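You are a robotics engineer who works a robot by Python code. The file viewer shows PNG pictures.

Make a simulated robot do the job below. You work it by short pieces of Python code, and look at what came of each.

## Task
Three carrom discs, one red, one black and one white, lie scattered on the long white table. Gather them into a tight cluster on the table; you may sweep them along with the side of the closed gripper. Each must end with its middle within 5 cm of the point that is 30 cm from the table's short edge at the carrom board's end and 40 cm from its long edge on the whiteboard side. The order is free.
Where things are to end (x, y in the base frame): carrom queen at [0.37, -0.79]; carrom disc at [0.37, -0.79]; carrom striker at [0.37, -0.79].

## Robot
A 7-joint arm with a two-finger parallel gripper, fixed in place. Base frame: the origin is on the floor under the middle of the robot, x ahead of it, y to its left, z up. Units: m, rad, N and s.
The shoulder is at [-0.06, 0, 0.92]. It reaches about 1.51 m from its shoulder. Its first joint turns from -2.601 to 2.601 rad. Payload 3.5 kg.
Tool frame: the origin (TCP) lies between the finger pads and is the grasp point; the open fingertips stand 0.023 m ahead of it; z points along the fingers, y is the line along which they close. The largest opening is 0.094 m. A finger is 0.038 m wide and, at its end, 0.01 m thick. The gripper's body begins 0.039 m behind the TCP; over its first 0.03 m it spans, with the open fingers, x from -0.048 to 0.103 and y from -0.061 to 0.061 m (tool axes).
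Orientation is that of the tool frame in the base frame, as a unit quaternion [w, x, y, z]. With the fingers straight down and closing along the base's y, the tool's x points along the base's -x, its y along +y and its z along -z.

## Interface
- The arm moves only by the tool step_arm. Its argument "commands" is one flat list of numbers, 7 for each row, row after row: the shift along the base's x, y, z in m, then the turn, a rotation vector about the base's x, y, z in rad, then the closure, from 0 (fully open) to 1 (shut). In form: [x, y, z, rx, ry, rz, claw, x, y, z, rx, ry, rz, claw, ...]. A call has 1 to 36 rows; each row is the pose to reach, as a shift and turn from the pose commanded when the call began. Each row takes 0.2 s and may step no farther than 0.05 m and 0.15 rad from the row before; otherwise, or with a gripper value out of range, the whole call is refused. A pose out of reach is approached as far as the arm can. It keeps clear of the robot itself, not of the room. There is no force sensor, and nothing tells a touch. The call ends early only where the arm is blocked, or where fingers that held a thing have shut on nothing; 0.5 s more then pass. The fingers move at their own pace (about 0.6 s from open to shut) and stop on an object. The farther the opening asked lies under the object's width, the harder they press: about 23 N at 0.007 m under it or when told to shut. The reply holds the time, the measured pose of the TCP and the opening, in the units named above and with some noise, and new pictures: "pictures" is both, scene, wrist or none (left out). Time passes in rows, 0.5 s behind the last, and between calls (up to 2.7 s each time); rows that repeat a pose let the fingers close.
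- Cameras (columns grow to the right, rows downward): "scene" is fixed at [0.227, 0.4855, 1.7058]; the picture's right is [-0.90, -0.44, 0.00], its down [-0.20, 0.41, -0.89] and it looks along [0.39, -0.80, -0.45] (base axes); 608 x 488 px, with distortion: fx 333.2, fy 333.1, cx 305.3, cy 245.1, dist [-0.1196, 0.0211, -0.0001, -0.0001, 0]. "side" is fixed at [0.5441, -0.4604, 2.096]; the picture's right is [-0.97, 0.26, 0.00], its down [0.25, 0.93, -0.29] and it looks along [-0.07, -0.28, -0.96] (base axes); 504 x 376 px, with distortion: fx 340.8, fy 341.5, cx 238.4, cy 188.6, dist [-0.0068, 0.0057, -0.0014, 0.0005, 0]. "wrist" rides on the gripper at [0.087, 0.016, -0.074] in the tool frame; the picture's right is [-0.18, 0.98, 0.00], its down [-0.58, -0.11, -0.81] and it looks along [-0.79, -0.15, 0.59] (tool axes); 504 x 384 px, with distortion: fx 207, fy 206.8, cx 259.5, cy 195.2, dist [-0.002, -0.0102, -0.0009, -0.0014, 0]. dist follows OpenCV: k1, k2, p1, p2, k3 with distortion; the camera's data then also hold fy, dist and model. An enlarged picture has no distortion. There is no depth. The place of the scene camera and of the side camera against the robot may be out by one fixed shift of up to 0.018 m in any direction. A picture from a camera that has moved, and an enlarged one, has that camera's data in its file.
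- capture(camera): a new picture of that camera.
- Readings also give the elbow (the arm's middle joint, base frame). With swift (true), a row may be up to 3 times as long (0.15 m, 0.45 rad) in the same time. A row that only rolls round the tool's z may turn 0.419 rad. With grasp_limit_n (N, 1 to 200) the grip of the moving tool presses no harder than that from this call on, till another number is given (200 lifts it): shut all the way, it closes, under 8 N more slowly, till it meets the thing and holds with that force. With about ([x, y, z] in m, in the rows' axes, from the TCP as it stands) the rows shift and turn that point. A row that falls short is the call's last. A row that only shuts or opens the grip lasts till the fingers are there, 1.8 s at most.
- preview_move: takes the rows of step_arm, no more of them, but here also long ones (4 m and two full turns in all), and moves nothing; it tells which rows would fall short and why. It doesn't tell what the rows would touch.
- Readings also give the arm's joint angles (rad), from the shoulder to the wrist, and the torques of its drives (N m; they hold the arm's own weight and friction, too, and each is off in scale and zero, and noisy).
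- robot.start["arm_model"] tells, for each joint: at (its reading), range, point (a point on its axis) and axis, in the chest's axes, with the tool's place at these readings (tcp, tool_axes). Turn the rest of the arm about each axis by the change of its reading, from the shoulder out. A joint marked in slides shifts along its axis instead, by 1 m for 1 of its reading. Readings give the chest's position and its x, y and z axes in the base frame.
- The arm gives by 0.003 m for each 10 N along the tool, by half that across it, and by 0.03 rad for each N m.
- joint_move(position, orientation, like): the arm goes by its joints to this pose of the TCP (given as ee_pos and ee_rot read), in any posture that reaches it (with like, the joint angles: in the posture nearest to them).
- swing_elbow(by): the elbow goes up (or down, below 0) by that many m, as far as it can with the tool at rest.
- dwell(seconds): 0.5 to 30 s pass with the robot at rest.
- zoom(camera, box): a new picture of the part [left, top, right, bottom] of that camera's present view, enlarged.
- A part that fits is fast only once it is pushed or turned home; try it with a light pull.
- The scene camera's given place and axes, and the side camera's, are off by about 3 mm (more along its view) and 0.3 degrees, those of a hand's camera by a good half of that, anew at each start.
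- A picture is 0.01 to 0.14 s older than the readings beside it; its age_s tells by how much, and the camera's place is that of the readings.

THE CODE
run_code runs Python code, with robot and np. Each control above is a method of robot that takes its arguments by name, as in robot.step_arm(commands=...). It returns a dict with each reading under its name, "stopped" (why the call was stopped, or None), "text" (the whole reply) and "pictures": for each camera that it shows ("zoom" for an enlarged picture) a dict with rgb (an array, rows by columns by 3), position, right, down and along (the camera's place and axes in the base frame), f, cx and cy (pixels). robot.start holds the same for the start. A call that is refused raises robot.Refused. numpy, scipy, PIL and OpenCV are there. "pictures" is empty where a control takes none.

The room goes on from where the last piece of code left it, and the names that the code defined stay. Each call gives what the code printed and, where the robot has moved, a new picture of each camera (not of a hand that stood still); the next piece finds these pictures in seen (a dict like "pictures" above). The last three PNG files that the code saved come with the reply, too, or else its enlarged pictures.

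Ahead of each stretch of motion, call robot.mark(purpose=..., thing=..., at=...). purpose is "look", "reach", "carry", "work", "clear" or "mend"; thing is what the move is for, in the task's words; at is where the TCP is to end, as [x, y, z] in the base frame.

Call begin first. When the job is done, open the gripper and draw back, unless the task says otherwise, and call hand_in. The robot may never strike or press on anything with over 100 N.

Request:
begin()

```text
The code runs in /workdir/runs/start0.
time: 0.0
ee_pos: [-0.1058, -1.0943, 1.2025]
ee_rot: [0.0, 0.0, 1.0, 0.0]
finger_gap: 0.0939
joint angles: [1.613, 1.967, 0.286, 0.358, 0.0, -1.967, -1.613]
joint torques: [1.03, 39.0, 17.23, 11.67, -0.19, -0.19, 0.0]
elbow: [-0.1, -0.9995, 1.3405]
chest position: [-0.0605, -0.0011, 0.9188]
chest axes: [[1.0, -0.0002, 0.0008], [0.0002, 1.0, 0.0016], [-0.0008, -0.0016, 1.0]]
at 0 s; pictures: scene, wrist, side
```

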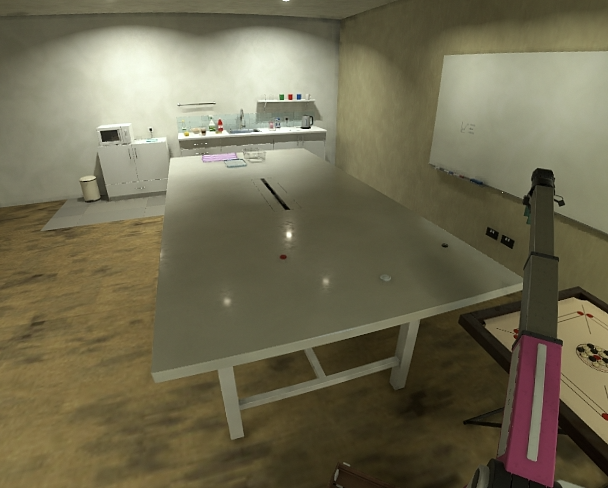

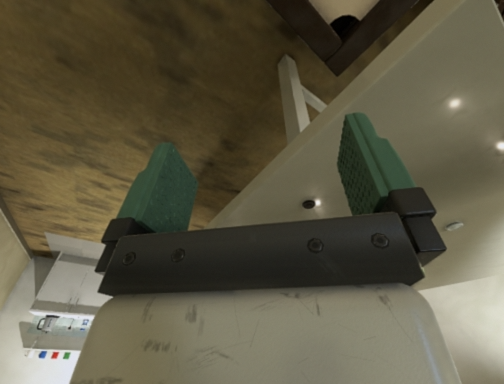

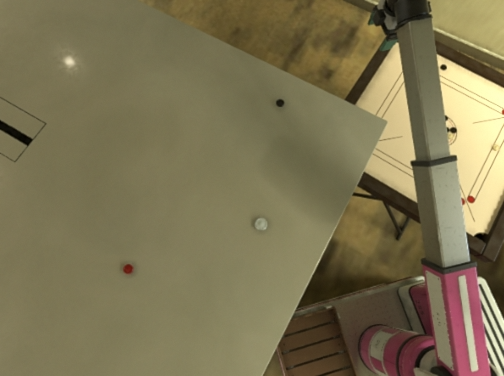

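```python
import json
s=robot.start
print(s.keys())
for k,v in s.items():
    if k not in('pictures',): print(k, v)
for c,p in s['pictures'].items():
    print(c,{k:(v if k!='rgb' else v.shape) for k,v in p.items()})
```

```text
dict_keys(['stopped', 'text', 'time', 'ee_pos', 'ee_rot', 'finger_gap', 'joint angles', 'joint torques', 'elbow', 'chest position', 'chest axes', 'pictures', 'arm_model'])
stopped None
text time: 0.0
ee_pos: [-0.1058, -1.0943, 1.2025]
ee_rot: [0.0, 0.0, 1.0, 0.0]
finger_gap: 0.0939
joint angles: [1.613, 1.967, 0.286, 0.358, 0.0, -1.967, -1.613]
joint torques: [1.03, 39.0, 17.23, 11.67, -0.19, -0.19, 0.0]
elbow: [-0.1, -0.9995, 1.3405]
chest position: [-0.0605, -0.0011, 0.9188]
chest axes: [[1.0, -0.0002, 0.0008], [0.0002, 1.0, 0.0016], [-0.0008, -0.0016, 1.0]]
time 0.0
ee_pos [-0.1058, -1.0943, 1.2025]
ee_rot [0.0, 0.0, 1.0, 0.0]
finger_gap 0.0939
joint angles [1.613, 1.967, 0.286, 0.358, 0.0, -1.967, -1.613]
joint torques [1.03, 39.0, 17.23, 11.67, -0.19, -0.19, 0.0]
elbow [-0.1, -0.9995, 1.3405]
chest position [-0.0605, -0.0011, 0.9188]
chest axes [[1.0, -0.0002, 0.0008], [0.0002, 1.0, 0.0016], [-0.0008, -0.0016, 1.0]]
arm_model {'at': [1.61199, 1.96681, 0.28658, 0.35727, 0.0, -1.96629, -1.61181], 'range': [[-2.56563, 2.56563], [0.66323, 2.40855], [0.0, 0.40143], [0.0, 0.40143], [-2.86234, 2.86234], [-2.00713, 2.00713], [-3.00197, 3.00197]], 'point': [[0.0006, 0.0013, -0.129], [0.0007, 0.0015, 0.001], [-0.026, -0.6495, 0.2747], [-0.0402, -0.9971, 0.4208], [-0.0402, -0.9971, 0.4208], [-0.044, -1.0892, 0.4596], [-0.0441, -1.0893, 0.3946]], 'axis': [[-0.0008, -0.0016, -1.0], [-0.9991, 0.0412, 0.0007], [-0.0378, -0.9212, 0.3873], [-0.0378, -0.9212, 0.3873], [-0.0378, -0.9212, 0.3873], [-0.9991, 0.0413, 0.0007], [-0.0008, -0.0023, -1.0]], 'slides':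 [False, False, True, True, False, False, False], 'tcp': [-0.0442, -1.0896, 0.2876], 'tool_axes': [[-1.0, 0.0002, 0.0008], [0.0002, 1.0, -0.0023], [-0.0008, -0.0023, -1.0]]}
scene {'position': array([0.227 , 0.4855, 1.7058]), 'right': array([-0.9003, -0.4352,  0.    ]), 'down': array([-0.1975,  0.4086, -0.8911]), 'along': array([ 0.3878, -0.8022, -0.4539]), 'f': 333.2, 'cx': 305.3, 'cy': 245.1, 'fy': 333.1, 'dist': array([-1.196e-01,  2.110e-02, -1.000e-04, -1.000e-04,  0.000e+00]), 'model': 'radial', 'age_s': 0.103, 'rgb': (488, 608, 3)}
wrist {'position': array([-0.1912, -1.0767,  1.2758]), 'right': array([1.842e-01, 9.829e-01, 4.000e-04]), 'down': array([ 0.5801, -0.109 ,  0.8073]), 'along': array([ 0.7935, -0.1485, -0.5902]), 'f': 207.0, 'cx': 259.5, 'cy': 195.2, 'fy': 206.8, 'dist': array([-0.002 , -0.0102, -0.0009, -0.0014,  0.    ]), 'model': 'radial', 'age_s': 0.108, 'rgb': (384, 504, 3)}
side {'position': array([ 0.5441, -0.4604,  2.096 ]), 'right': array([-0.9663,  0.2575,  0.    ]), 'down': array([ 0.2467,  0.9259, -0.2861]), 'along': array([-0.0737, -0.2764, -0.9582]), 'f': 340.8, 'cx': 238.4, 'cy': 188.6, 'fy': 341.5, 'dist': array([-0.0068,  0.0057, -0.0014,  0.0005,  0.    ]), 'model': 'radial', 'age_s': 0.1, 'rgb': (376, 504, 3)}
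at 0 s; pictures: none, as the robot has not moved
```

```python
from PIL import Image
import cv2
Z={}
def zm(cam,c,r):
    res=robot.zoom(camera=cam,box=[c[0]-r,c[1]-r,c[0]+r,c[1]+r])
    return res['pictures']['zoom']
pts={'red':((283,257),(128,269)),'white':((386,277),(261,224)),'black':((444,245),(280,103))}
for n,(a,b) in pts.items():
    Z[n,'scene']=zm('scene',a,20); Z[n,'side']=zm('side',b,20)
for k,p in Z.items(): print(k,{kk:(v if kk!='rgb' else v.shape) for kk,v in p.items()})
rows=[np.hstack([cv2.resize(Z[n,c]['rgb'],(400,400)) for n in pts]) for c in('scene','side')]
Image.fromarray(np.vstack(rows)).save('z.png')
```

```text
('red', 'scene') {'position': array([0.227 , 0.4855, 1.7058]), 'right': array([-0.9003, -0.4352,  0.    ]), 'down': array([-0.1975,  0.4086, -0.8911]), 'along': array([ 0.3878, -0.8022, -0.4539]), 'f': 4036.4, 'cx': 574.9, 'cy': 98.5, 'age_s': 0.103, 'rgb': (486, 608, 3)}
('red', 'side') {'position': array([ 0.5441, -0.4604,  2.096 ]), 'right': array([-0.9663,  0.2575,  0.    ]), 'down': array([ 0.2467,  0.9259, -0.2861]), 'along': array([-0.0737, -0.2764, -0.9582]), 'f': 3199.1, 'cx': 1290.4, 'cy': -567.5, 'age_s': 0.1, 'rgb': (376, 504, 3)}
('white', 'scene') {'position': array([0.227 , 0.4855, 1.7058]), 'right': array([-0.9003, -0.4352,  0.    ]), 'down': array([-0.1975,  0.4086, -0.8911]), 'along': array([ 0.3878, -0.8022, -0.4539]), 'f': 3988.8, 'cx': -672.3, 'cy': -143.5, 'age_s': 0.103, 'rgb': (486, 608, 3)}
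('white', 'side') {'position': array([ 0.5441, -0.4604,  2.096 ]), 'right': array([-0.9663,  0.2575,  0.    ]), 'down': array([ 0.2467,  0.9259, -0.2861]), 'along': array([-0.0737, -0.2764, -0.9582]), 'f': 3205.9, 'cx': 39.0, 'cy': -144.4, 'age_s': 0.1, 'rgb': (376, 504, 3)}
('black', 'scene') {'position': array([0.227 , 0.4855, 1.7058]), 'right': array([-0.9003, -0.4352,  0.    ]), 'down': array([-0.1975,  0.4086, -0.8911]), 'along': array([ 0.3878, -0.8022, -0.4539]), 'f': 3933.1, 'cx': -1371.4, 'cy': 244.2, 'age_s': 0.103, 'rgb': (486, 608, 3)}
('black', 'side') {'position': array([ 0.5441, -0.4604,  2.096 ]), 'right': array([-0.9663,  0.2575,  0.    ]), 'down': array([ 0.2467,  0.9259, -0.2861]), 'along': array([-0.0737, -0.2764, -0.9582]), 'f': 3219.5, 'cx': -140.9, 'cy': 994.6, 'age_s': 0.1, 'rgb': (376, 504, 3)}
at 0 s; pictures: z.png
```

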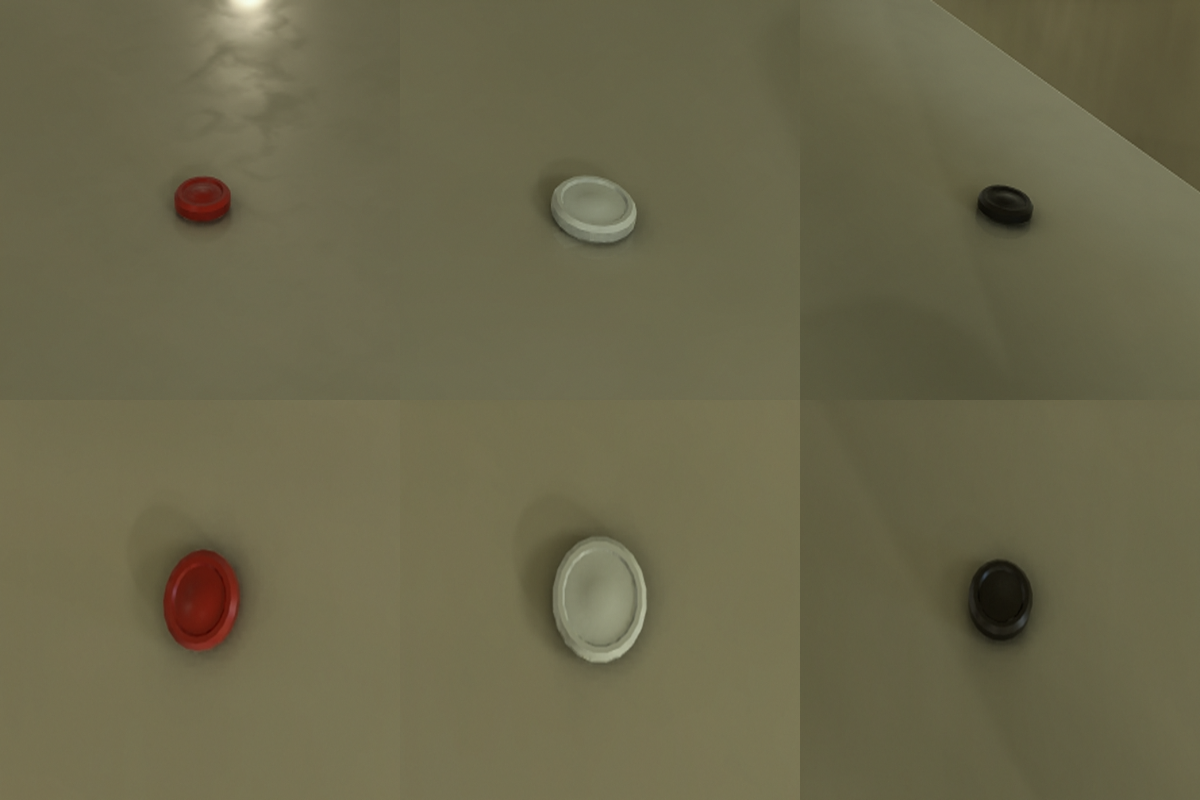

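```python
def ray(p,u,v):
    x=(u-p['cx'])/p['f']; y=(v-p['cy'])/p.get('fy',p['f'])
    if 'dist' in p:
        K=np.array([[p['f'],0,p['cx']],[0,p['fy'],p['cy']],[0,0,1]])
        x,y=cv2.undistortPointsIter(np.array([[[u,v]]],float),K,np.array(p['dist']),None,None,(3,100,1e-9))[0,0]
    d=np.array(p['right'])*x+np.array(p['down'])*y+np.array(p['along'])
    return np.array(p['position'],float),d/np.linalg.norm(d)
def tri(rs):
    A=np.zeros((3,3));b=np.zeros(3)
    for o,d in rs:
        M=np.eye(3)-np.outer(d,d);A+=M;b+=M@o
    X=np.linalg.solve(A,b)
    return X,[np.linalg.norm(np.cross(X-o,d)) for o,d in rs]
def onz(r,z):
    o,d=r; return o+d*(z-o[2])/d[2]
def proj(p,X):
    d=np.array(X)-p['position']; x=d@p['right']/(d@p['along']); y=d@p['down']/(d@p['along'])
    if 'dist' in p:
        k1,k2,p1,p2,k3=p['dist']; r2=x*x+y*y; s=1+k1*r2+k2*r2*r2+k3*r2**3
        x,y=x*s+2*p1*x*y+p2*(r2+2*x*x), y*s+p1*(r2+2*y*y)+2*p2*x*y
    return np.array([p['cx']+p['f']*x,p['cy']+p.get('fy',p['f'])*y])
cs={'red':((202.5,199.5),(201.5,200)),'white':((194,209),(200,199)),'black':((205,205),(200.5,200))}
R0={}
for n,(a,b) in cs.items():
    r1=ray(Z[n,'scene'],a[0]*608/400,a[1]*486/400); r2=ray(Z[n,'side'],b[0]*504/400,b[1]*376/400)
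    R0[n]=[r1,r2]
    print(n,tri([r1,r2]))
Z['black','wrist']=zm('wrist',(308,204),32)
Z['white','wrist']=zm('wrist',(454,226),32)
Z['c','scene']=zm('scene',(505,285),40)
Z['c','side']=zm('side',(380,125),32)
Z['c2','scene']=zm('scene',(160,375),40)
Image.fromarray(np.hstack([Z['black','wrist']['rgb'],Z['white','wrist']['rgb']])).save('a.png')
Image.fromarray(np.hstack([Z['c','scene']['rgb'],Z['c2','scene']['rgb']])).save('b.png')
Image.fromarray(Z['c','side']['rgb']).save('c.png')
```

```text
red (array([ 0.8617433 , -0.61025826,  1.00453832]), [np.float64(0.0009792282930124576), np.float64(0.0009792282930124454)])
white (array([ 0.42059273, -0.64142595,  1.00078545]), [np.float64(0.0011448875963707733), np.float64(0.0011448875963709377)])
black (array([ 0.23034935, -1.05077551,  0.99835258]), [np.float64(0.00026471594805013444), np.float64(0.00026471594805014024)])
at 0 s; pictures: a.png, b.png, c.png
```

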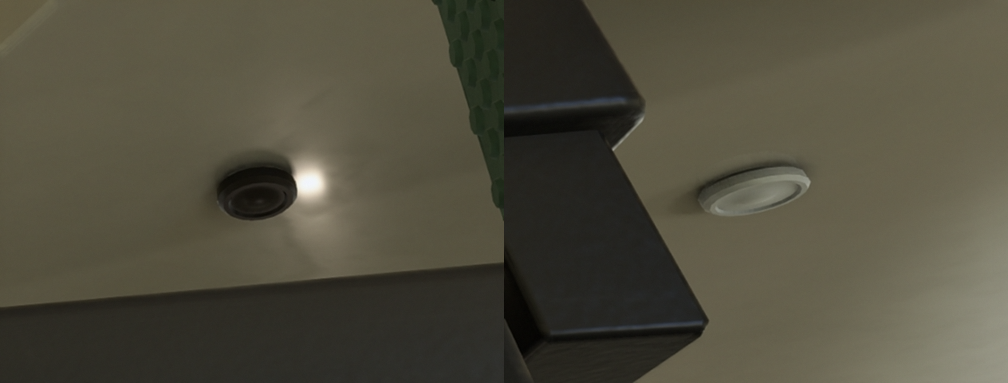

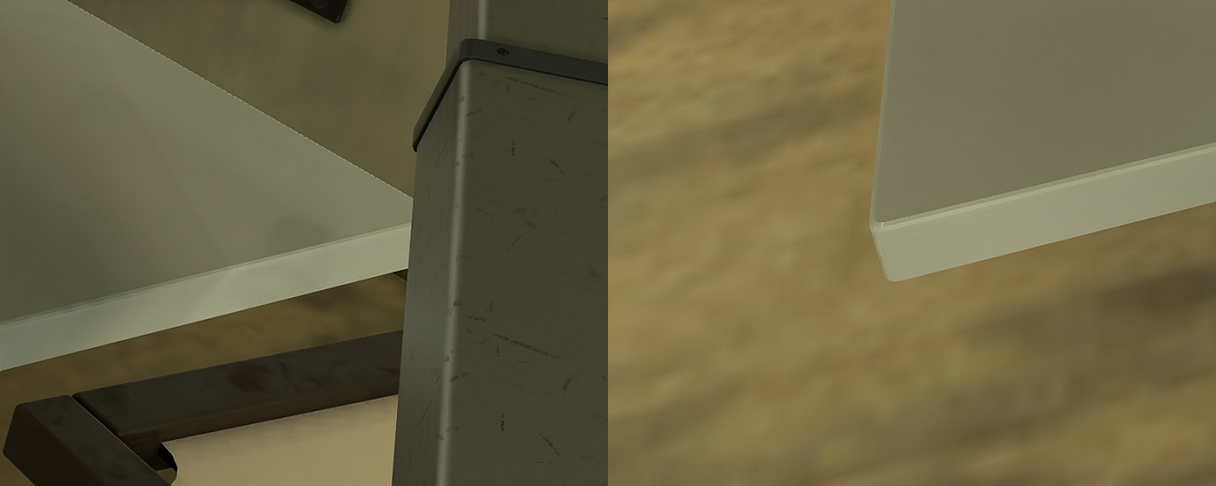

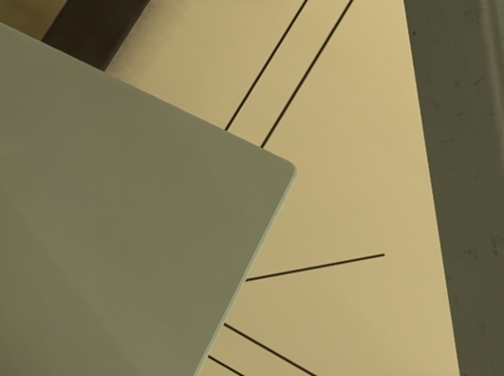

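```python
rb=ray(Z['black','wrist'],257,193); rw=ray(Z['white','wrist'],250.5,191)
for n,r in(('black',rb),('white',rw)):
    X=tri(R0[n])[0]
    o,d=r; print(n,X,'closest on wrist ray', o+d*((X-o)@d), 'diff', o+d*((X-o)@d)-X, d, onz(r,1.0))
p=Z['c','side']
zt=0.996
C=onz(ray(p,299,165),zt)
S=robot.start['pictures']['side']
A=onz(ray(S,143,0),zt); B=onz(ray(S,263,375),zt)
A1=onz(ray(p,0,21),zt); B1=onz(ray(p,198,375),zt)
print(C,A,B,A1,B1)
ul=(A-C)/np.linalg.norm(A-C); us=(B-C)/np.linalg.norm(B-C)
print(ul,us,ul@us, C+0.3*ul+0.4*us)
print(onz(ray(Z['c2','scene'],872-608,226),zt))
for n,w in (('red',76),('white',95),('black',66)):
    p=Z[n,'side'];X=tri(R0[n])[0]; print(n,w*504/400/p['f']*((X-p['position'])@p['along']))
```

```text
black [ 0.23034935 -1.05077551  0.99835258] closest on wrist ray [ 0.23249092 -1.03665159  1.00376739] diff [0.00214157 0.01412393 0.00541481] [ 0.83883633  0.07928908 -0.53857854] [ 0.23835863 -1.03609696  1.        ]
white [ 0.42059273 -0.64142595  1.00078545] closest on wrist ray [ 0.41663765 -0.63151283  1.00829618] diff [-0.00395508  0.00991313  0.00751073] [ 0.76026255  0.5568249  -0.33458463] [ 0.43548871 -0.6177061   1.        ]
[-0.12268517 -0.88272864  0.996     ] [ 0.62785935 -1.64205384  0.996     ] [ 0.53586656 -0.21424006  0.996     ] [ 0.0192118  -1.02320548  0.996     ] [-0.01349806 -0.77020627  0.996     ]
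[ 0.7029827  -0.71120695  0.        ] [0.7017923  0.71238162 0.        ] -0.0133029121788381 [ 0.36892656 -0.81113808  0.996     ]
[0.87605041 0.11167266 0.996     ]
red 0.031844640410528015
white 0.041391230386627516
black 0.03197944264922166
at 0 s; pictures: none, as the robot has not moved
```

```python
Z['fl']=zm('wrist',(160,185),55); Z['fr']=zm('wrist',(375,165),62)
Z['g','side']=zm('side',(390,30),30)
Z['g','scene']=zm('scene',(542,200),40)
Image.fromarray(np.hstack([Z['fl']['rgb'],Z['fr']['rgb']])).resize((1512,576)).save('a.png')
Image.fromarray(Z['g','side']['rgb']).save('b.png')
Image.fromarray(Z['g','scene']['rgb']).save('c.png')
```

```text
at 0 s; pictures: a.png, b.png, c.png
```

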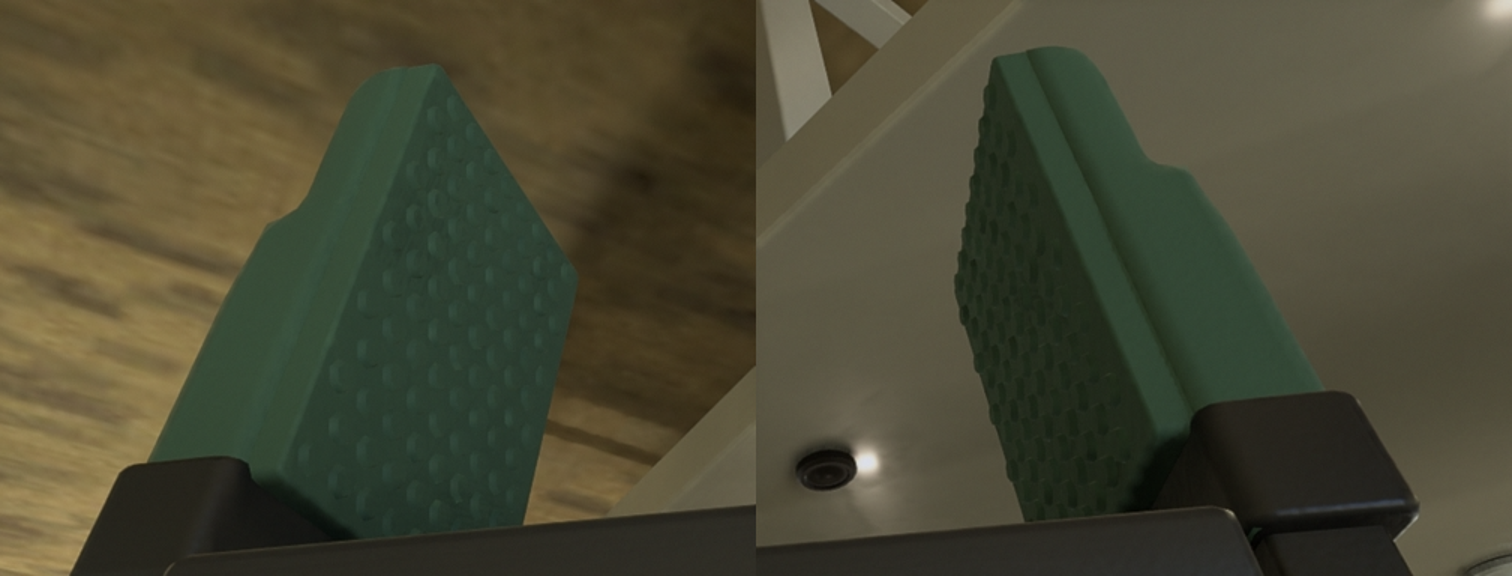

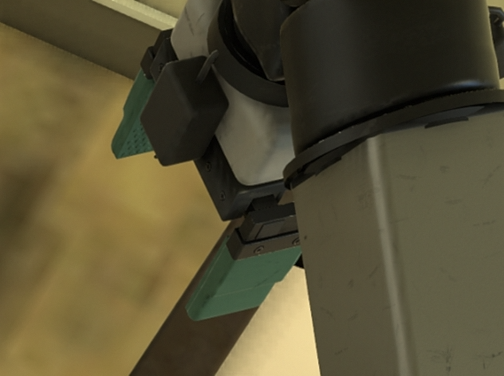

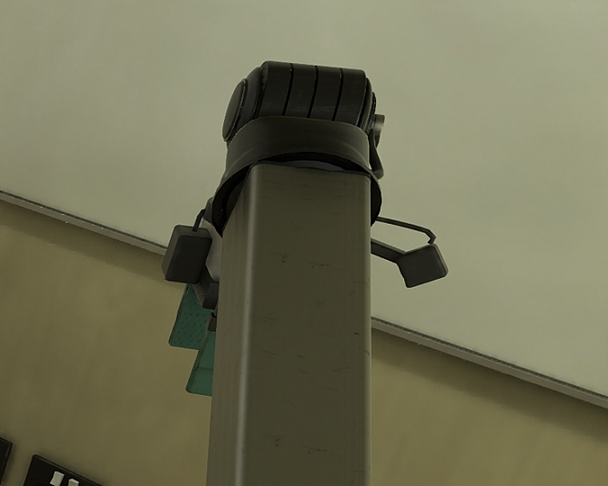

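```python
from scipy.spatial.transform import Rotation as Rot
def Rq(q): return Rot.from_quat([q[1],q[2],q[3],q[0]]).as_matrix()
def draw_f(p,st,shift=np.zeros(3),sc=2):
    im=cv2.resize(p['rgb'],None,fx=sc,fy=sc,interpolation=cv2.INTER_CUBIC).copy()
    im=np.clip(255*(im/255.)**0.7,0,255).astype(np.uint8)
    R=Rq(st['ee_rot']);t=np.array(st['ee_pos']);g=st['finger_gap']/2
    for s in(1,-1):
        for x in(-.019,.019):
            for y in(g,g+.01):
                u=(proj(p,t+R@np.array([x,s*y,.023])-shift)+.5)*sc-.5
                cv2.circle(im,(int(round(u[0])),int(round(u[1]))),2,(255,0,0) if y==g else (255,255,0),-1)
    return im
st=robot.start
Z['g2','scene']=zm('scene',(528,212),20)
Image.fromarray(np.hstack([draw_f(Z['fl'],st),draw_f(Z['fr'],st)])).save('a.png')
Image.fromarray(np.hstack([draw_f(Z['g','side'],st),draw_f(Z['g2','scene'],st)[100:852]])).save('b.png')
Z['boom','side']=zm('side',(440,215),75); Z['boom','scene']=zm('scene',(540,300),60)
Image.fromarray(np.hstack([cv2.resize(Z['boom','side']['rgb'],None,fx=2,fy=2),np.pad(Z['boom','scene']['rgb'],((0,752-486),(0,0),(0,0)))])).save('c.png')
```

```text
Traceback (most recent call last):
  File "code6", line 18, in <module>
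    Z['boom','side']=zm('side',(440,215),75); Z['boom','scene']=zm('scene',(540,300),60)
                     ~~^^^^^^^^^^^^^^^^^^^^^
  File "code2", line 6, in zm
    res=robot.zoom(camera=cam,box=[c[0]-r,c[1]-r,c[0]+r,c[1]+r])
Refused: 515 is not a number from 0 to 504
at 0 s; pictures: none, as the robot has not moved
```

```python
def zm(cam,c,r):
    W,H={'scene':(608,488),'side':(504,376),'wrist':(504,384)}[cam]
    c=[int(round(min(max(c[0],r),W-r))),int(round(min(max(c[1],r),H-r)))]
    return robot.zoom(camera=cam,box=[c[0]-r,c[1]-r,c[0]+r,c[1]+r])['pictures']['zoom']
Image.fromarray(np.hstack([draw_f(Z['fl'],st),draw_f(Z['fr'],st)])).save('a.png')
Image.fromarray(np.hstack([draw_f(Z['g','side'],st),draw_f(Z['g2','scene'],st)[100:852]])).save('b.png')
Z['boom','side']=zm('side',(440,215),64); Z['boom','scene']=zm('scene',(540,300),60)
Image.fromarray(np.hstack([cv2.resize(Z['boom','side']['rgb'],None,fx=2,fy=2),np.pad(Z['boom','scene']['rgb'],((0,752-486),(0,0),(0,0)))])).save('c.png')
```

```text
at 0 s; pictures: c.png
```

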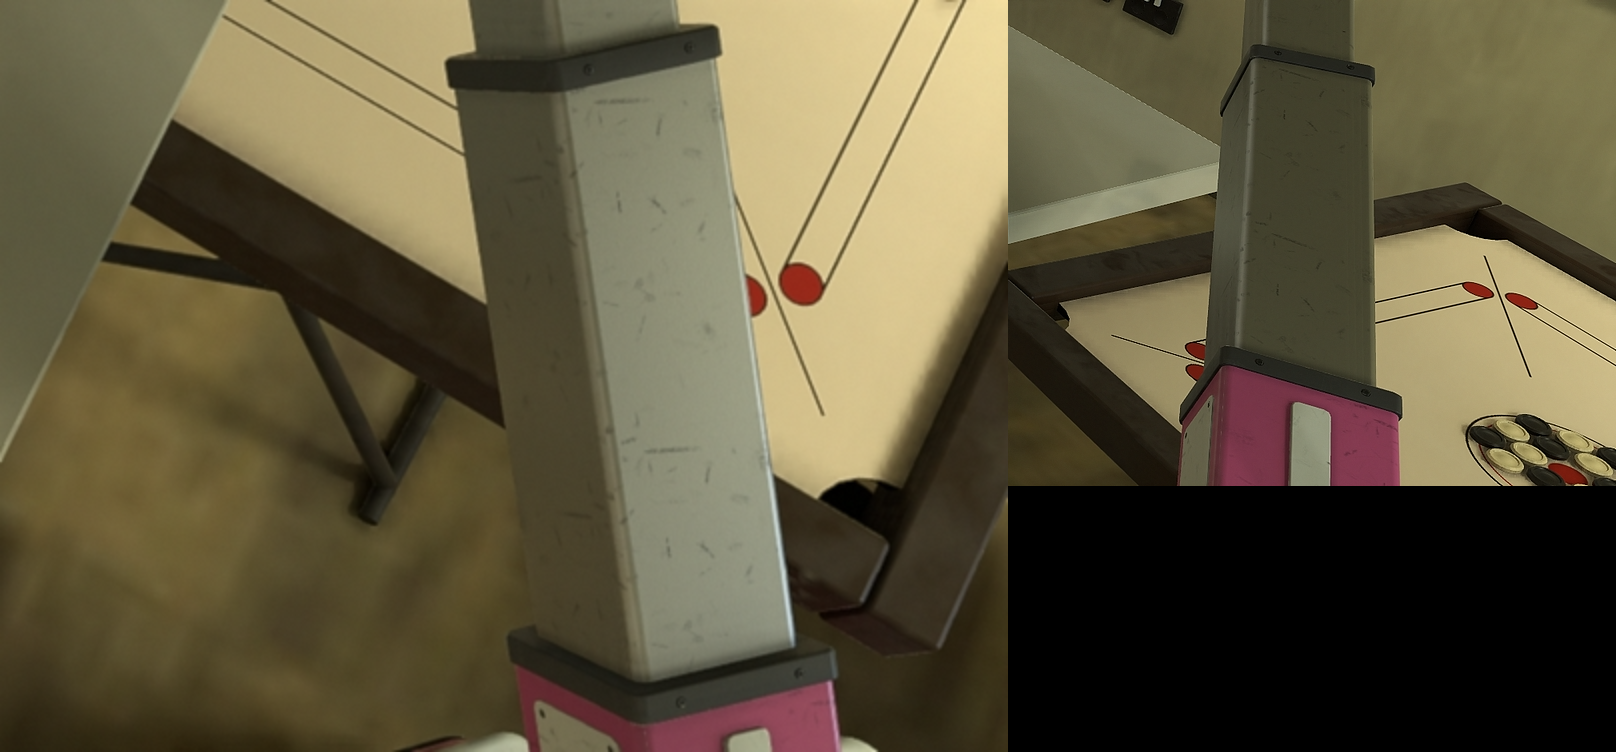

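View /workdir/runs/start0/a.png

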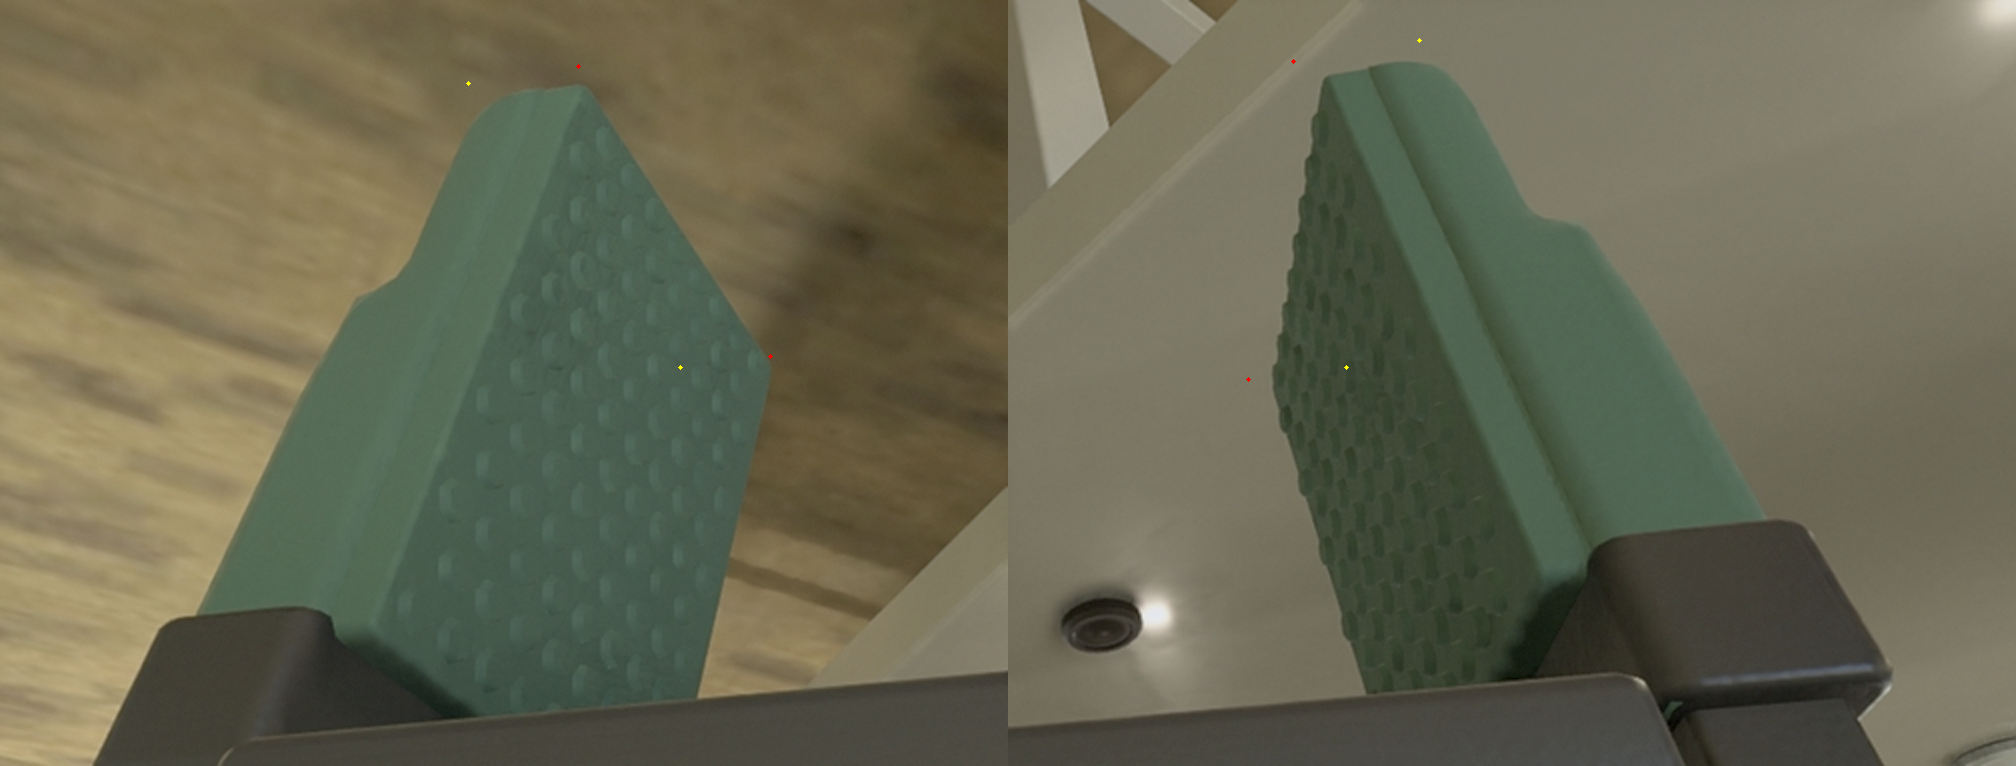

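View /workdir/runs/start0/b.png

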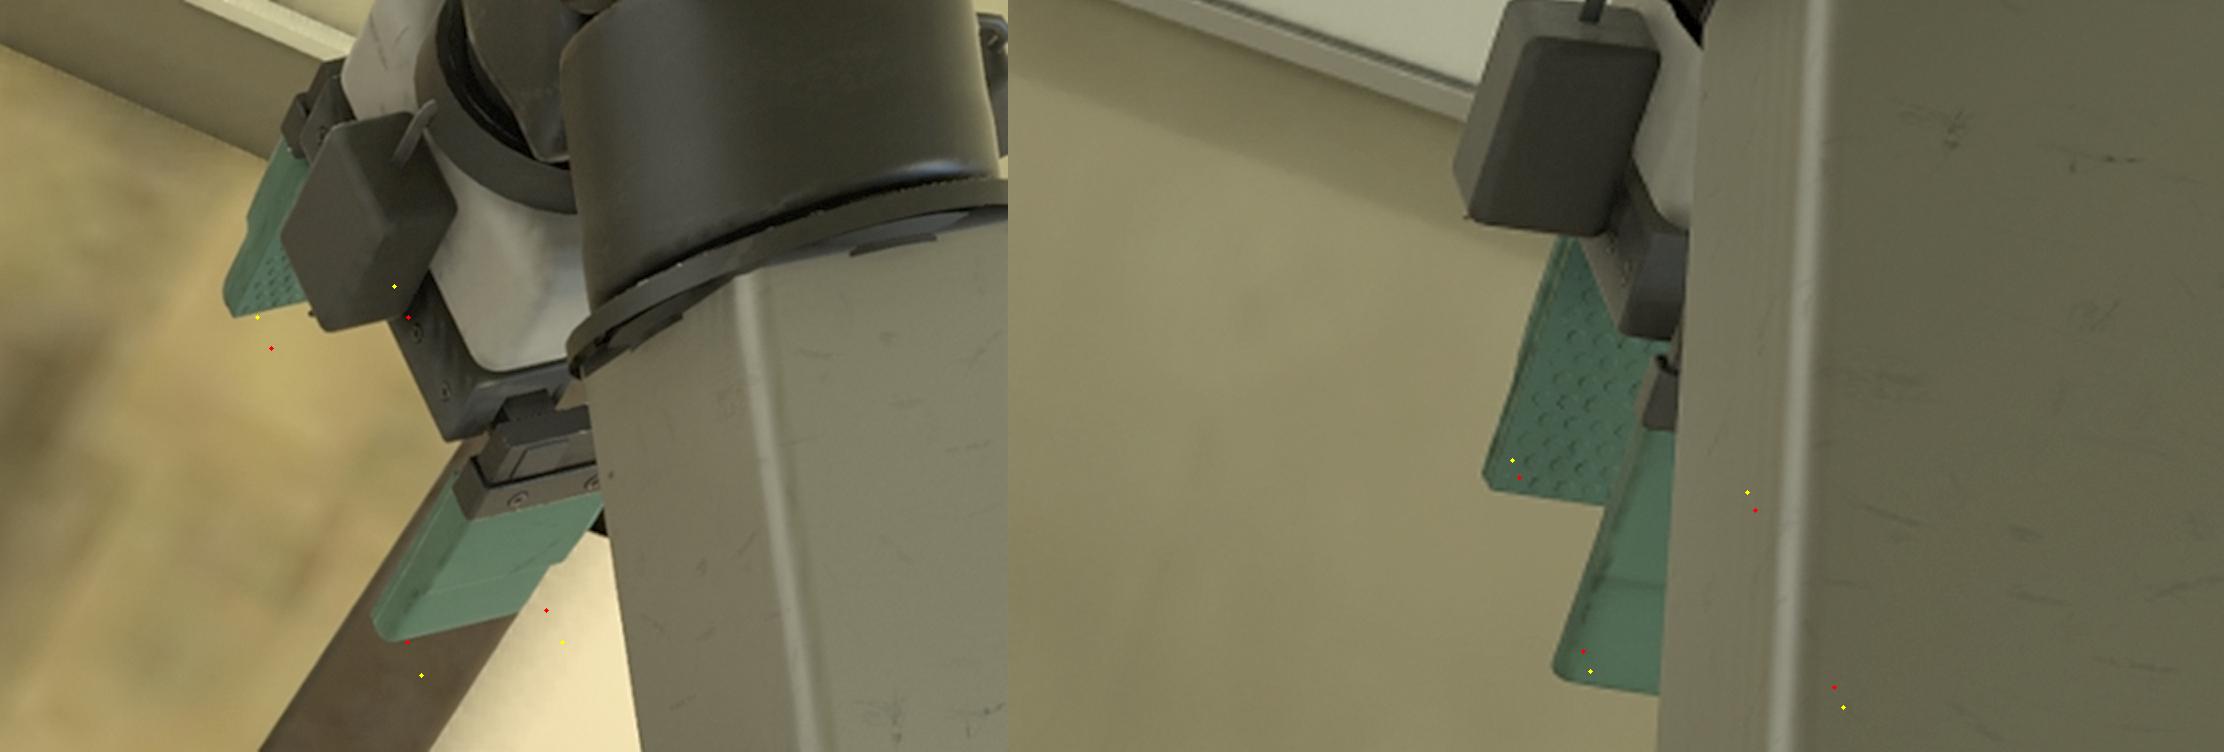

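```python
t=np.array(st['ee_pos'])
X,e=tri([ray(Z['g','side'],235/2,318/2),ray(Z['g2','scene'],(1490-1008)/2,(490+100)/2)])
print('shift',t+[.019,-.047,-.023]-X,e)
X,e=tri([ray(Z['g','side'],385/2,645/2),ray(Z['g2','scene'],(1558-1008)/2,(683+100)/2)])
print('shift',t+[.019,.057,-.023]-X,e)
bs,bc=Z['boom','side'],Z['boom','scene']
Sh=np.array([-0.0598,0.0004,0.9198]); ax=np.array(st['elbow'])-Sh; ax/=np.linalg.norm(ax)
sd=np.cross([0,0,1],ax); sd/=np.linalg.norm(sd); up=np.cross(ax,sd)
for nm,a,b in [('c2 bottom',(447,88),(1221,116)),('c2 top',(562,92),(1250,58)),('c2 top r',(722,55),(1375,83)),('c1 bottom',(509,662),(1181,426)),('c1 top',(645,726),(1222,364)),('c1 top r',(837,679),(1402,418))]:
    X,e=tri([ray(bs,a[0]/2,a[1]/2),ray(bc,b[0]-1008,b[1])]); d=X-Sh
    print(nm,d@ax,d@sd,d@up,e[0])
# wrist rays in the tool frame
R=Rq(st['ee_rot'])
for k,uv,xx in(('fl',(584,83),.019),('fl',(771,366),-.019),('fr',(1325-1008,74),.019),('fr',(1275-1008,388),-.019)):
    o,d=ray(Z[k],uv[0]/2,uv[1]/2); o=R.T@(o-t); d=R.T@d
    print(k,o,o+d*(0.023-o[2])/d[2])
```

```text
shift [1.12980331e-05 1.74859176e-02 8.93351268e-03] [np.float64(0.0004062502200062138), np.float64(0.00040625022000633773)]
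shift [-0.00035023  0.01570292  0.00847177] [np.float64(0.0005385201340778112), np.float64(0.0005385201340777941)]
c2 bottom 0.7030910083540741 0.04210207961591859 -0.05763871714496478 0.0006847133018494651
c2 top 0.7023647559571675 0.040816719638025974 0.026181051852356953 0.0038126293487676616
c2 top r 0.7031902146836632 -0.044569420916575016 0.022417948561903375 0.0015583958920614318
c1 bottom 0.3941241489206089 0.05081588003047953 -0.06499435400503667 0.0016754710939112657
c1 top 0.39524747209360767 0.050201345941801784 0.03700948834620794 0.0033640838955740836
c1 top r 0.3943794693916116 -0.05207920681530656 0.034046202141283066 0.0021639661366713724
fl [ 0.0854  0.0176 -0.0733] [ 0.01718636 -0.04735962  0.023     ]
fl [ 0.0854  0.0176 -0.0733] [-0.02067428 -0.04748648  0.023     ]
fr [ 0.0854  0.0176 -0.0733] [0.01715532 0.04982351 0.023     ]
fr [ 0.0854  0.0176 -0.0733] [-0.02098785  0.04997982  0.023     ]
at 0 s; pictures: none, as the robot has not moved
```

```python
SH=np.array([0,0.016,0.0085])
D={n:tri(R0[n])[0]+SH for n in R0}
RAD={'red':.016,'black':.016,'white':.0207}
T=np.array([0.37,-0.79])
def u2(a): return np.array([np.cos(np.radians(a)),np.sin(np.radians(a))])
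G={'black':T+.021*u2(-125),'white':T+.023*u2(110),'red':T+.021*u2(-15)}
cmd={'p':np.array(st['ee_pos'],float),'yaw':0.0}
LOG=[]
def rows_for(P,Y,claw):
    rows=[]
    for p,y,c in zip(P,Y,claw): rows+= [*(np.array(p)-cmd['p']),0,0,y-cmd['yaw'],c]
    return [float(v) for v in rows]
def go(P,Y,claw=None,pics='both'):
    if claw is None: claw=[1]*len(P)
    r=robot.step_arm(commands=rows_for(P,Y,claw),pictures=pics)
    cmd['p']=np.array(P[-1],float);cmd['yaw']=Y[-1]
    LOG.append((dict(cmd),r)); print(r['text']); print('cmd',cmd,'stopped',r['stopped'])
    return r
def ease(n):
    t=np.arange(1,n+1)/n; return (1-np.cos(np.pi*t))/2
def bez(C,s):
    C=[np.array(c,float) for c in C]
    from math import comb
    n=len(C)-1
    tt=np.linspace(0,1,400)
    B=sum(comb(n,i)*np.outer(tt**i*(1-tt)**(n-i),C[i]) for i in range(n+1))
    L=np.r_[0,np.cumsum(np.linalg.norm(np.diff(B,axis=0),axis=1))]
    return np.stack([np.interp(s*L[-1],L,B[:,k]) for k in range(3)],1)
d=G['black']-D['black'][:2]; d/=np.linalg.norm(d)
yaw=np.arctan2(d[1],d[0])-np.pi/2
H=np.r_[D['black'][:2]-d*0.046,1.055]
s=ease(13)
P=bez([cmd['p'],H+[-0.06,-0.02,0.07],H],s); Y=yaw*s
print(D,H,np.degrees(yaw))
pv=robot.preview_move(commands=rows_for(P,Y,[1]*13)); print(pv['text'])
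```

```text
{'red': array([ 0.8617433 , -0.59425826,  1.01303832]), 'white': array([ 0.42059273, -0.62542595,  1.00928545]), 'black': array([ 0.23034935, -1.03477551,  1.00685258])} [ 0.20785152 -1.07489842  1.055     ] -29.28034184163405
every row is in reach
at 0 s; pictures: scene, wrist, side
```

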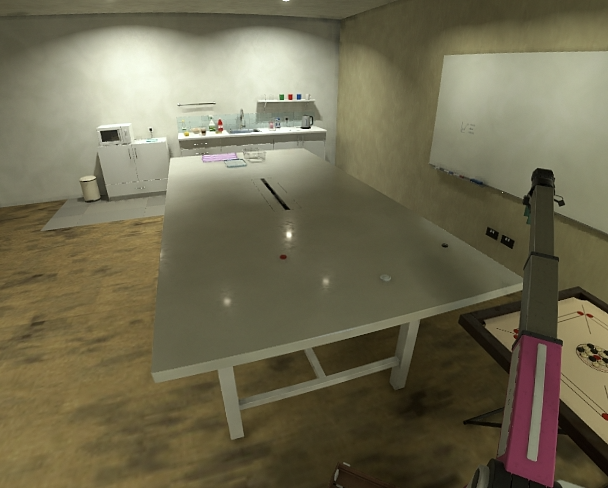

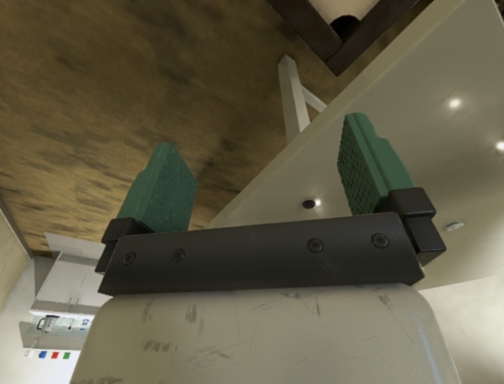

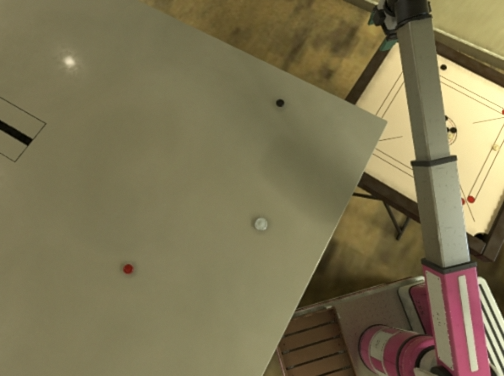

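```python
robot.mark(purpose='reach',thing='black carrom disc',at=[float(H[0]),float(H[1]),1.03])
r=go(P,Y)
```

```text
time: 3.7
ee_pos: [0.2091, -1.0728, 1.0581]
ee_rot: [-0.002, 0.253, 0.967, 0.0]
finger_gap: 0.0003
joint angles: [1.323, 1.847, 0.272, 0.337, -0.003, -1.845, -0.813]
joint torques: [2.19, 39.22, 12.82, 7.01, -0.06, -0.21, 0.03]
elbow: [0.188, -0.9779, 1.2048]
joints allow a turn about the tool's z of: [3.665, -2.094]
chest position: [-0.0603, -0.001, 0.9189]
chest axes: [[1.0, 0.0, 0.0005], [0.0, 1.0, 0.0016], [-0.0005, -0.0016, 1.0]]
cmd {'p': array([ 0.20785152, -1.07489842,  1.055     ]), 'yaw': np.float64(-0.5110383712459743)} stopped None
at 4 s; pictures: scene, wrist, side
```

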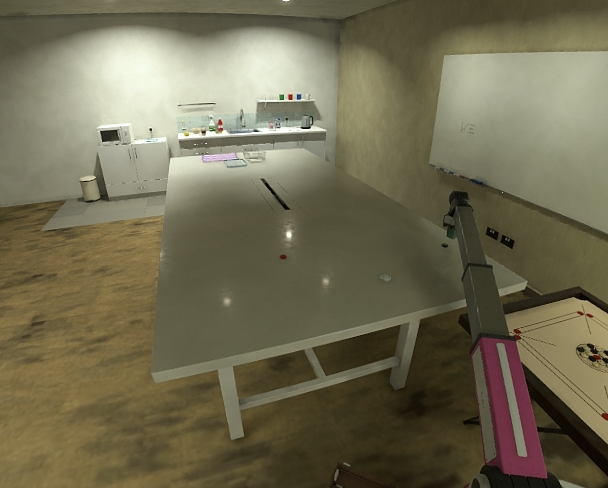

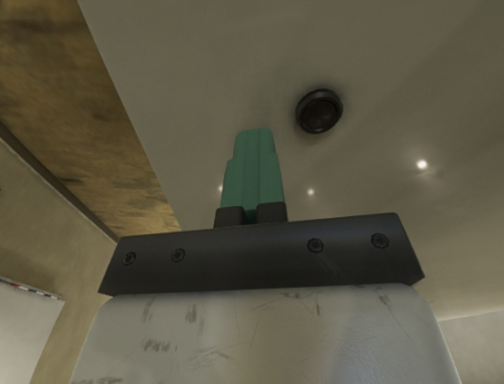

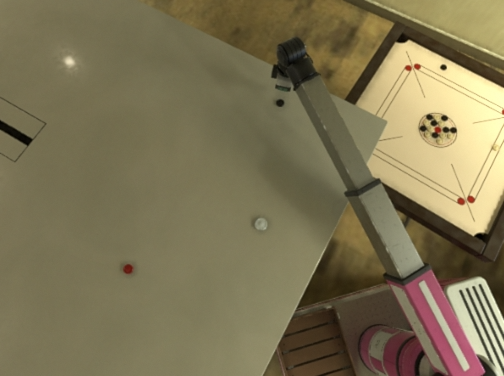

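```python
def br(im,sc=2,g=0.6):
    im=cv2.resize(im,None,fx=sc,fy=sc,interpolation=cv2.INTER_CUBIC)
    return np.clip(255*(im/255.)**g,0,255).astype(np.uint8)
W1=zm('wrist',(319,111),32); W1f=zm('wrist',(255,150),32)
S1=zm('scene',(448,238),16); D1=zm('side',(282,92),20)
for k in range(4):
    c=robot.capture(camera='wrist'); print(c.get('ee_pos'),c['pictures']['wrist']['position'],c['pictures']['wrist']['along'],c.get('time'))
print({k:v for k,v in W1.items() if k!='rgb'})
Image.fromarray(np.hstack([br(W1['rgb']),br(W1f['rgb'])])).save('w1.png')
Image.fromarray(br(S1['rgb'])).save('s1.png')
Image.fromarray(br(D1['rgb'])).save('d1.png')
```

```text
None [ 0.1419 -1.016   1.1314] [ 0.6172 -0.518  -0.5922] None
None [ 0.1419 -1.016   1.1314] [ 0.6172 -0.518  -0.5922] None
None [ 0.1419 -1.016   1.1314] [ 0.6172 -0.518  -0.5922] None
None [ 0.1419 -1.016   1.1314] [ 0.6172 -0.518  -0.5922] None
{'position': array([ 0.1419, -1.016 ,  1.1314]), 'right': array([ 0.6415,  0.7671, -0.0022]), 'down': array([ 0.4554, -0.3786,  0.8058]), 'along': array([ 0.6172, -0.518 , -0.5922]), 'f': 1231.1, 'cx': -103.6, 'cy': 693.5, 'age_s': 0.1}
at 4 s; pictures: s1.png, d1.png
```

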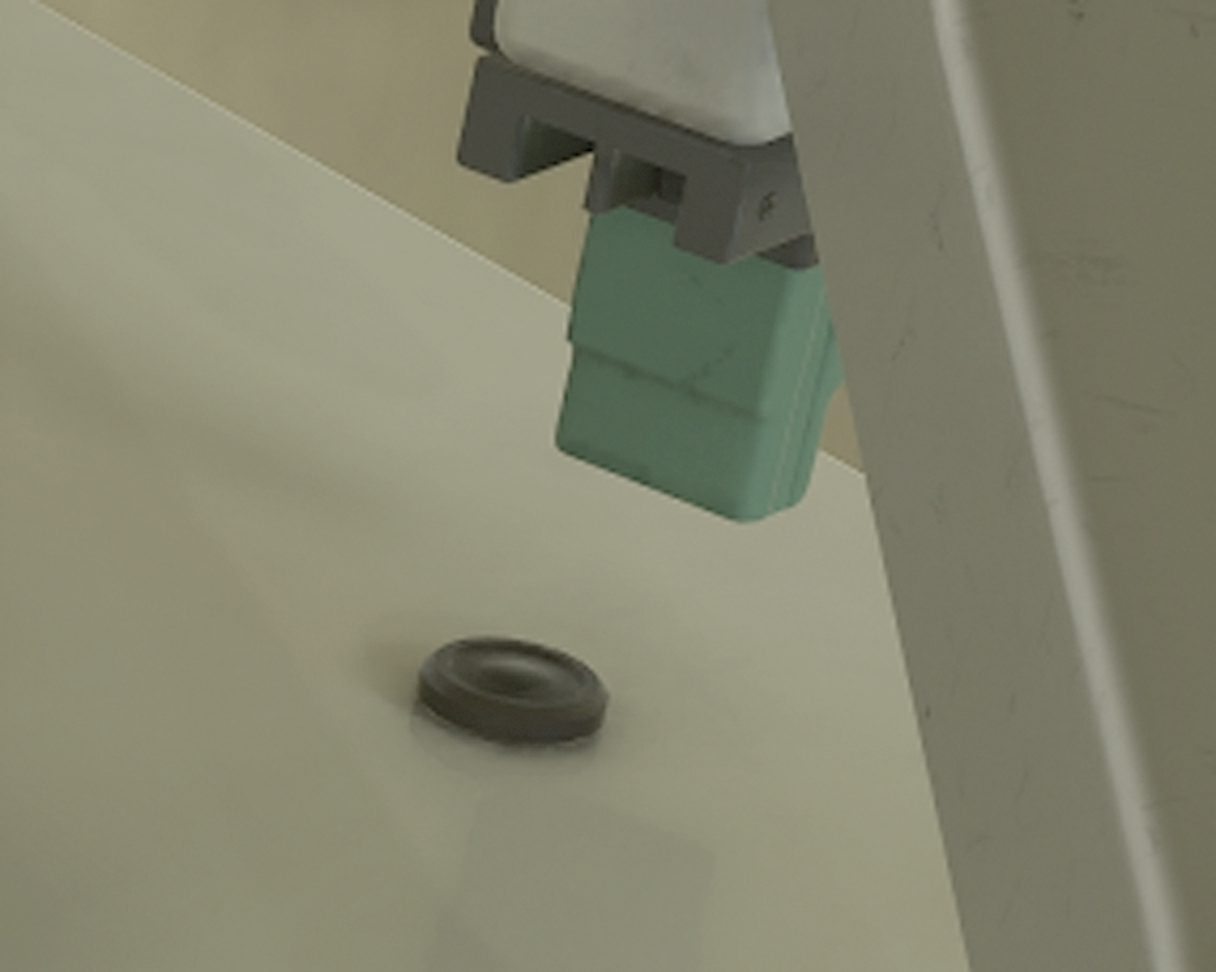

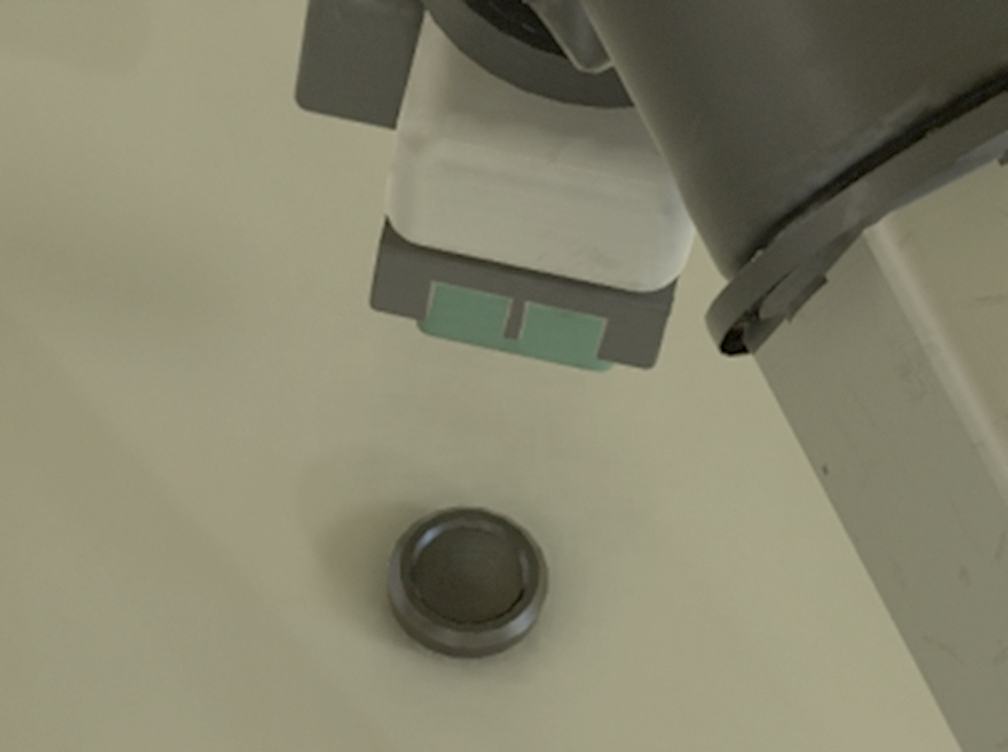

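```python
def mirror_h(p,a,b,X):
    o,d=ray(p,a[0]/2,a[1]/2); o,d2=ray(p,b[0]/2,b[1]/2)
    L=np.linalg.norm((X-SH-o)[:2])
    A=o+d*L/np.linalg.norm(d[:2]); B=o+d2*L/np.linalg.norm(d2[:2])
    return (A[2]-B[2])/2,A+SH,B+SH
X=np.array(r['ee_pos'])
print(mirror_h(S1,(803,500),(716,852),X))
f1=tri([ray(S1,555/2,448/2),ray(D1,417/2,332/2)]); f2=tri([ray(S1,745/2,525/2),ray(D1,612/2,372/2)]); dc=tri([ray(S1,512/2,691/2),ray(D1,468/2,582/2)])
print(f1[0]+SH,f1[1],f2[0]+SH,f2[1],dc[0]+SH,dc[1])
im=S1['rgb'].astype(float); g=cv2.GaussianBlur(im[...,0],(0,0),1.2); g=g-cv2.GaussianBlur(g,(0,0),25)
Image.fromarray(cv2.resize(np.clip(128+g*12,0,255).astype(np.uint8),None,fx=2,fy=2)).save('s1e.png')
Image.fromarray(br(W1['rgb'])).save('w1a.png');Image.fromarray(br(W1f['rgb'])).save('w1b.png')
```

```text
(np.float64(0.03499467435625253), array([ 0.19150579, -1.07250161,  1.03575873]), array([ 0.19234604, -1.07252033,  0.96576938]))
[ 0.2324481  -1.07207873  1.03750603] [np.float64(4.349390656585835e-05), np.float64(4.349390656582647e-05)] [ 0.19966408 -1.05434071  1.03722391] [np.float64(0.00035118691269928054), np.float64(0.00035118691269933524)] [ 0.23038311 -1.03472403  1.00705696] [np.float64(0.0003757587881443025), np.float64(0.00037575878814421804)]
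at 4 s; pictures: s1e.png, w1a.png, w1b.png
```

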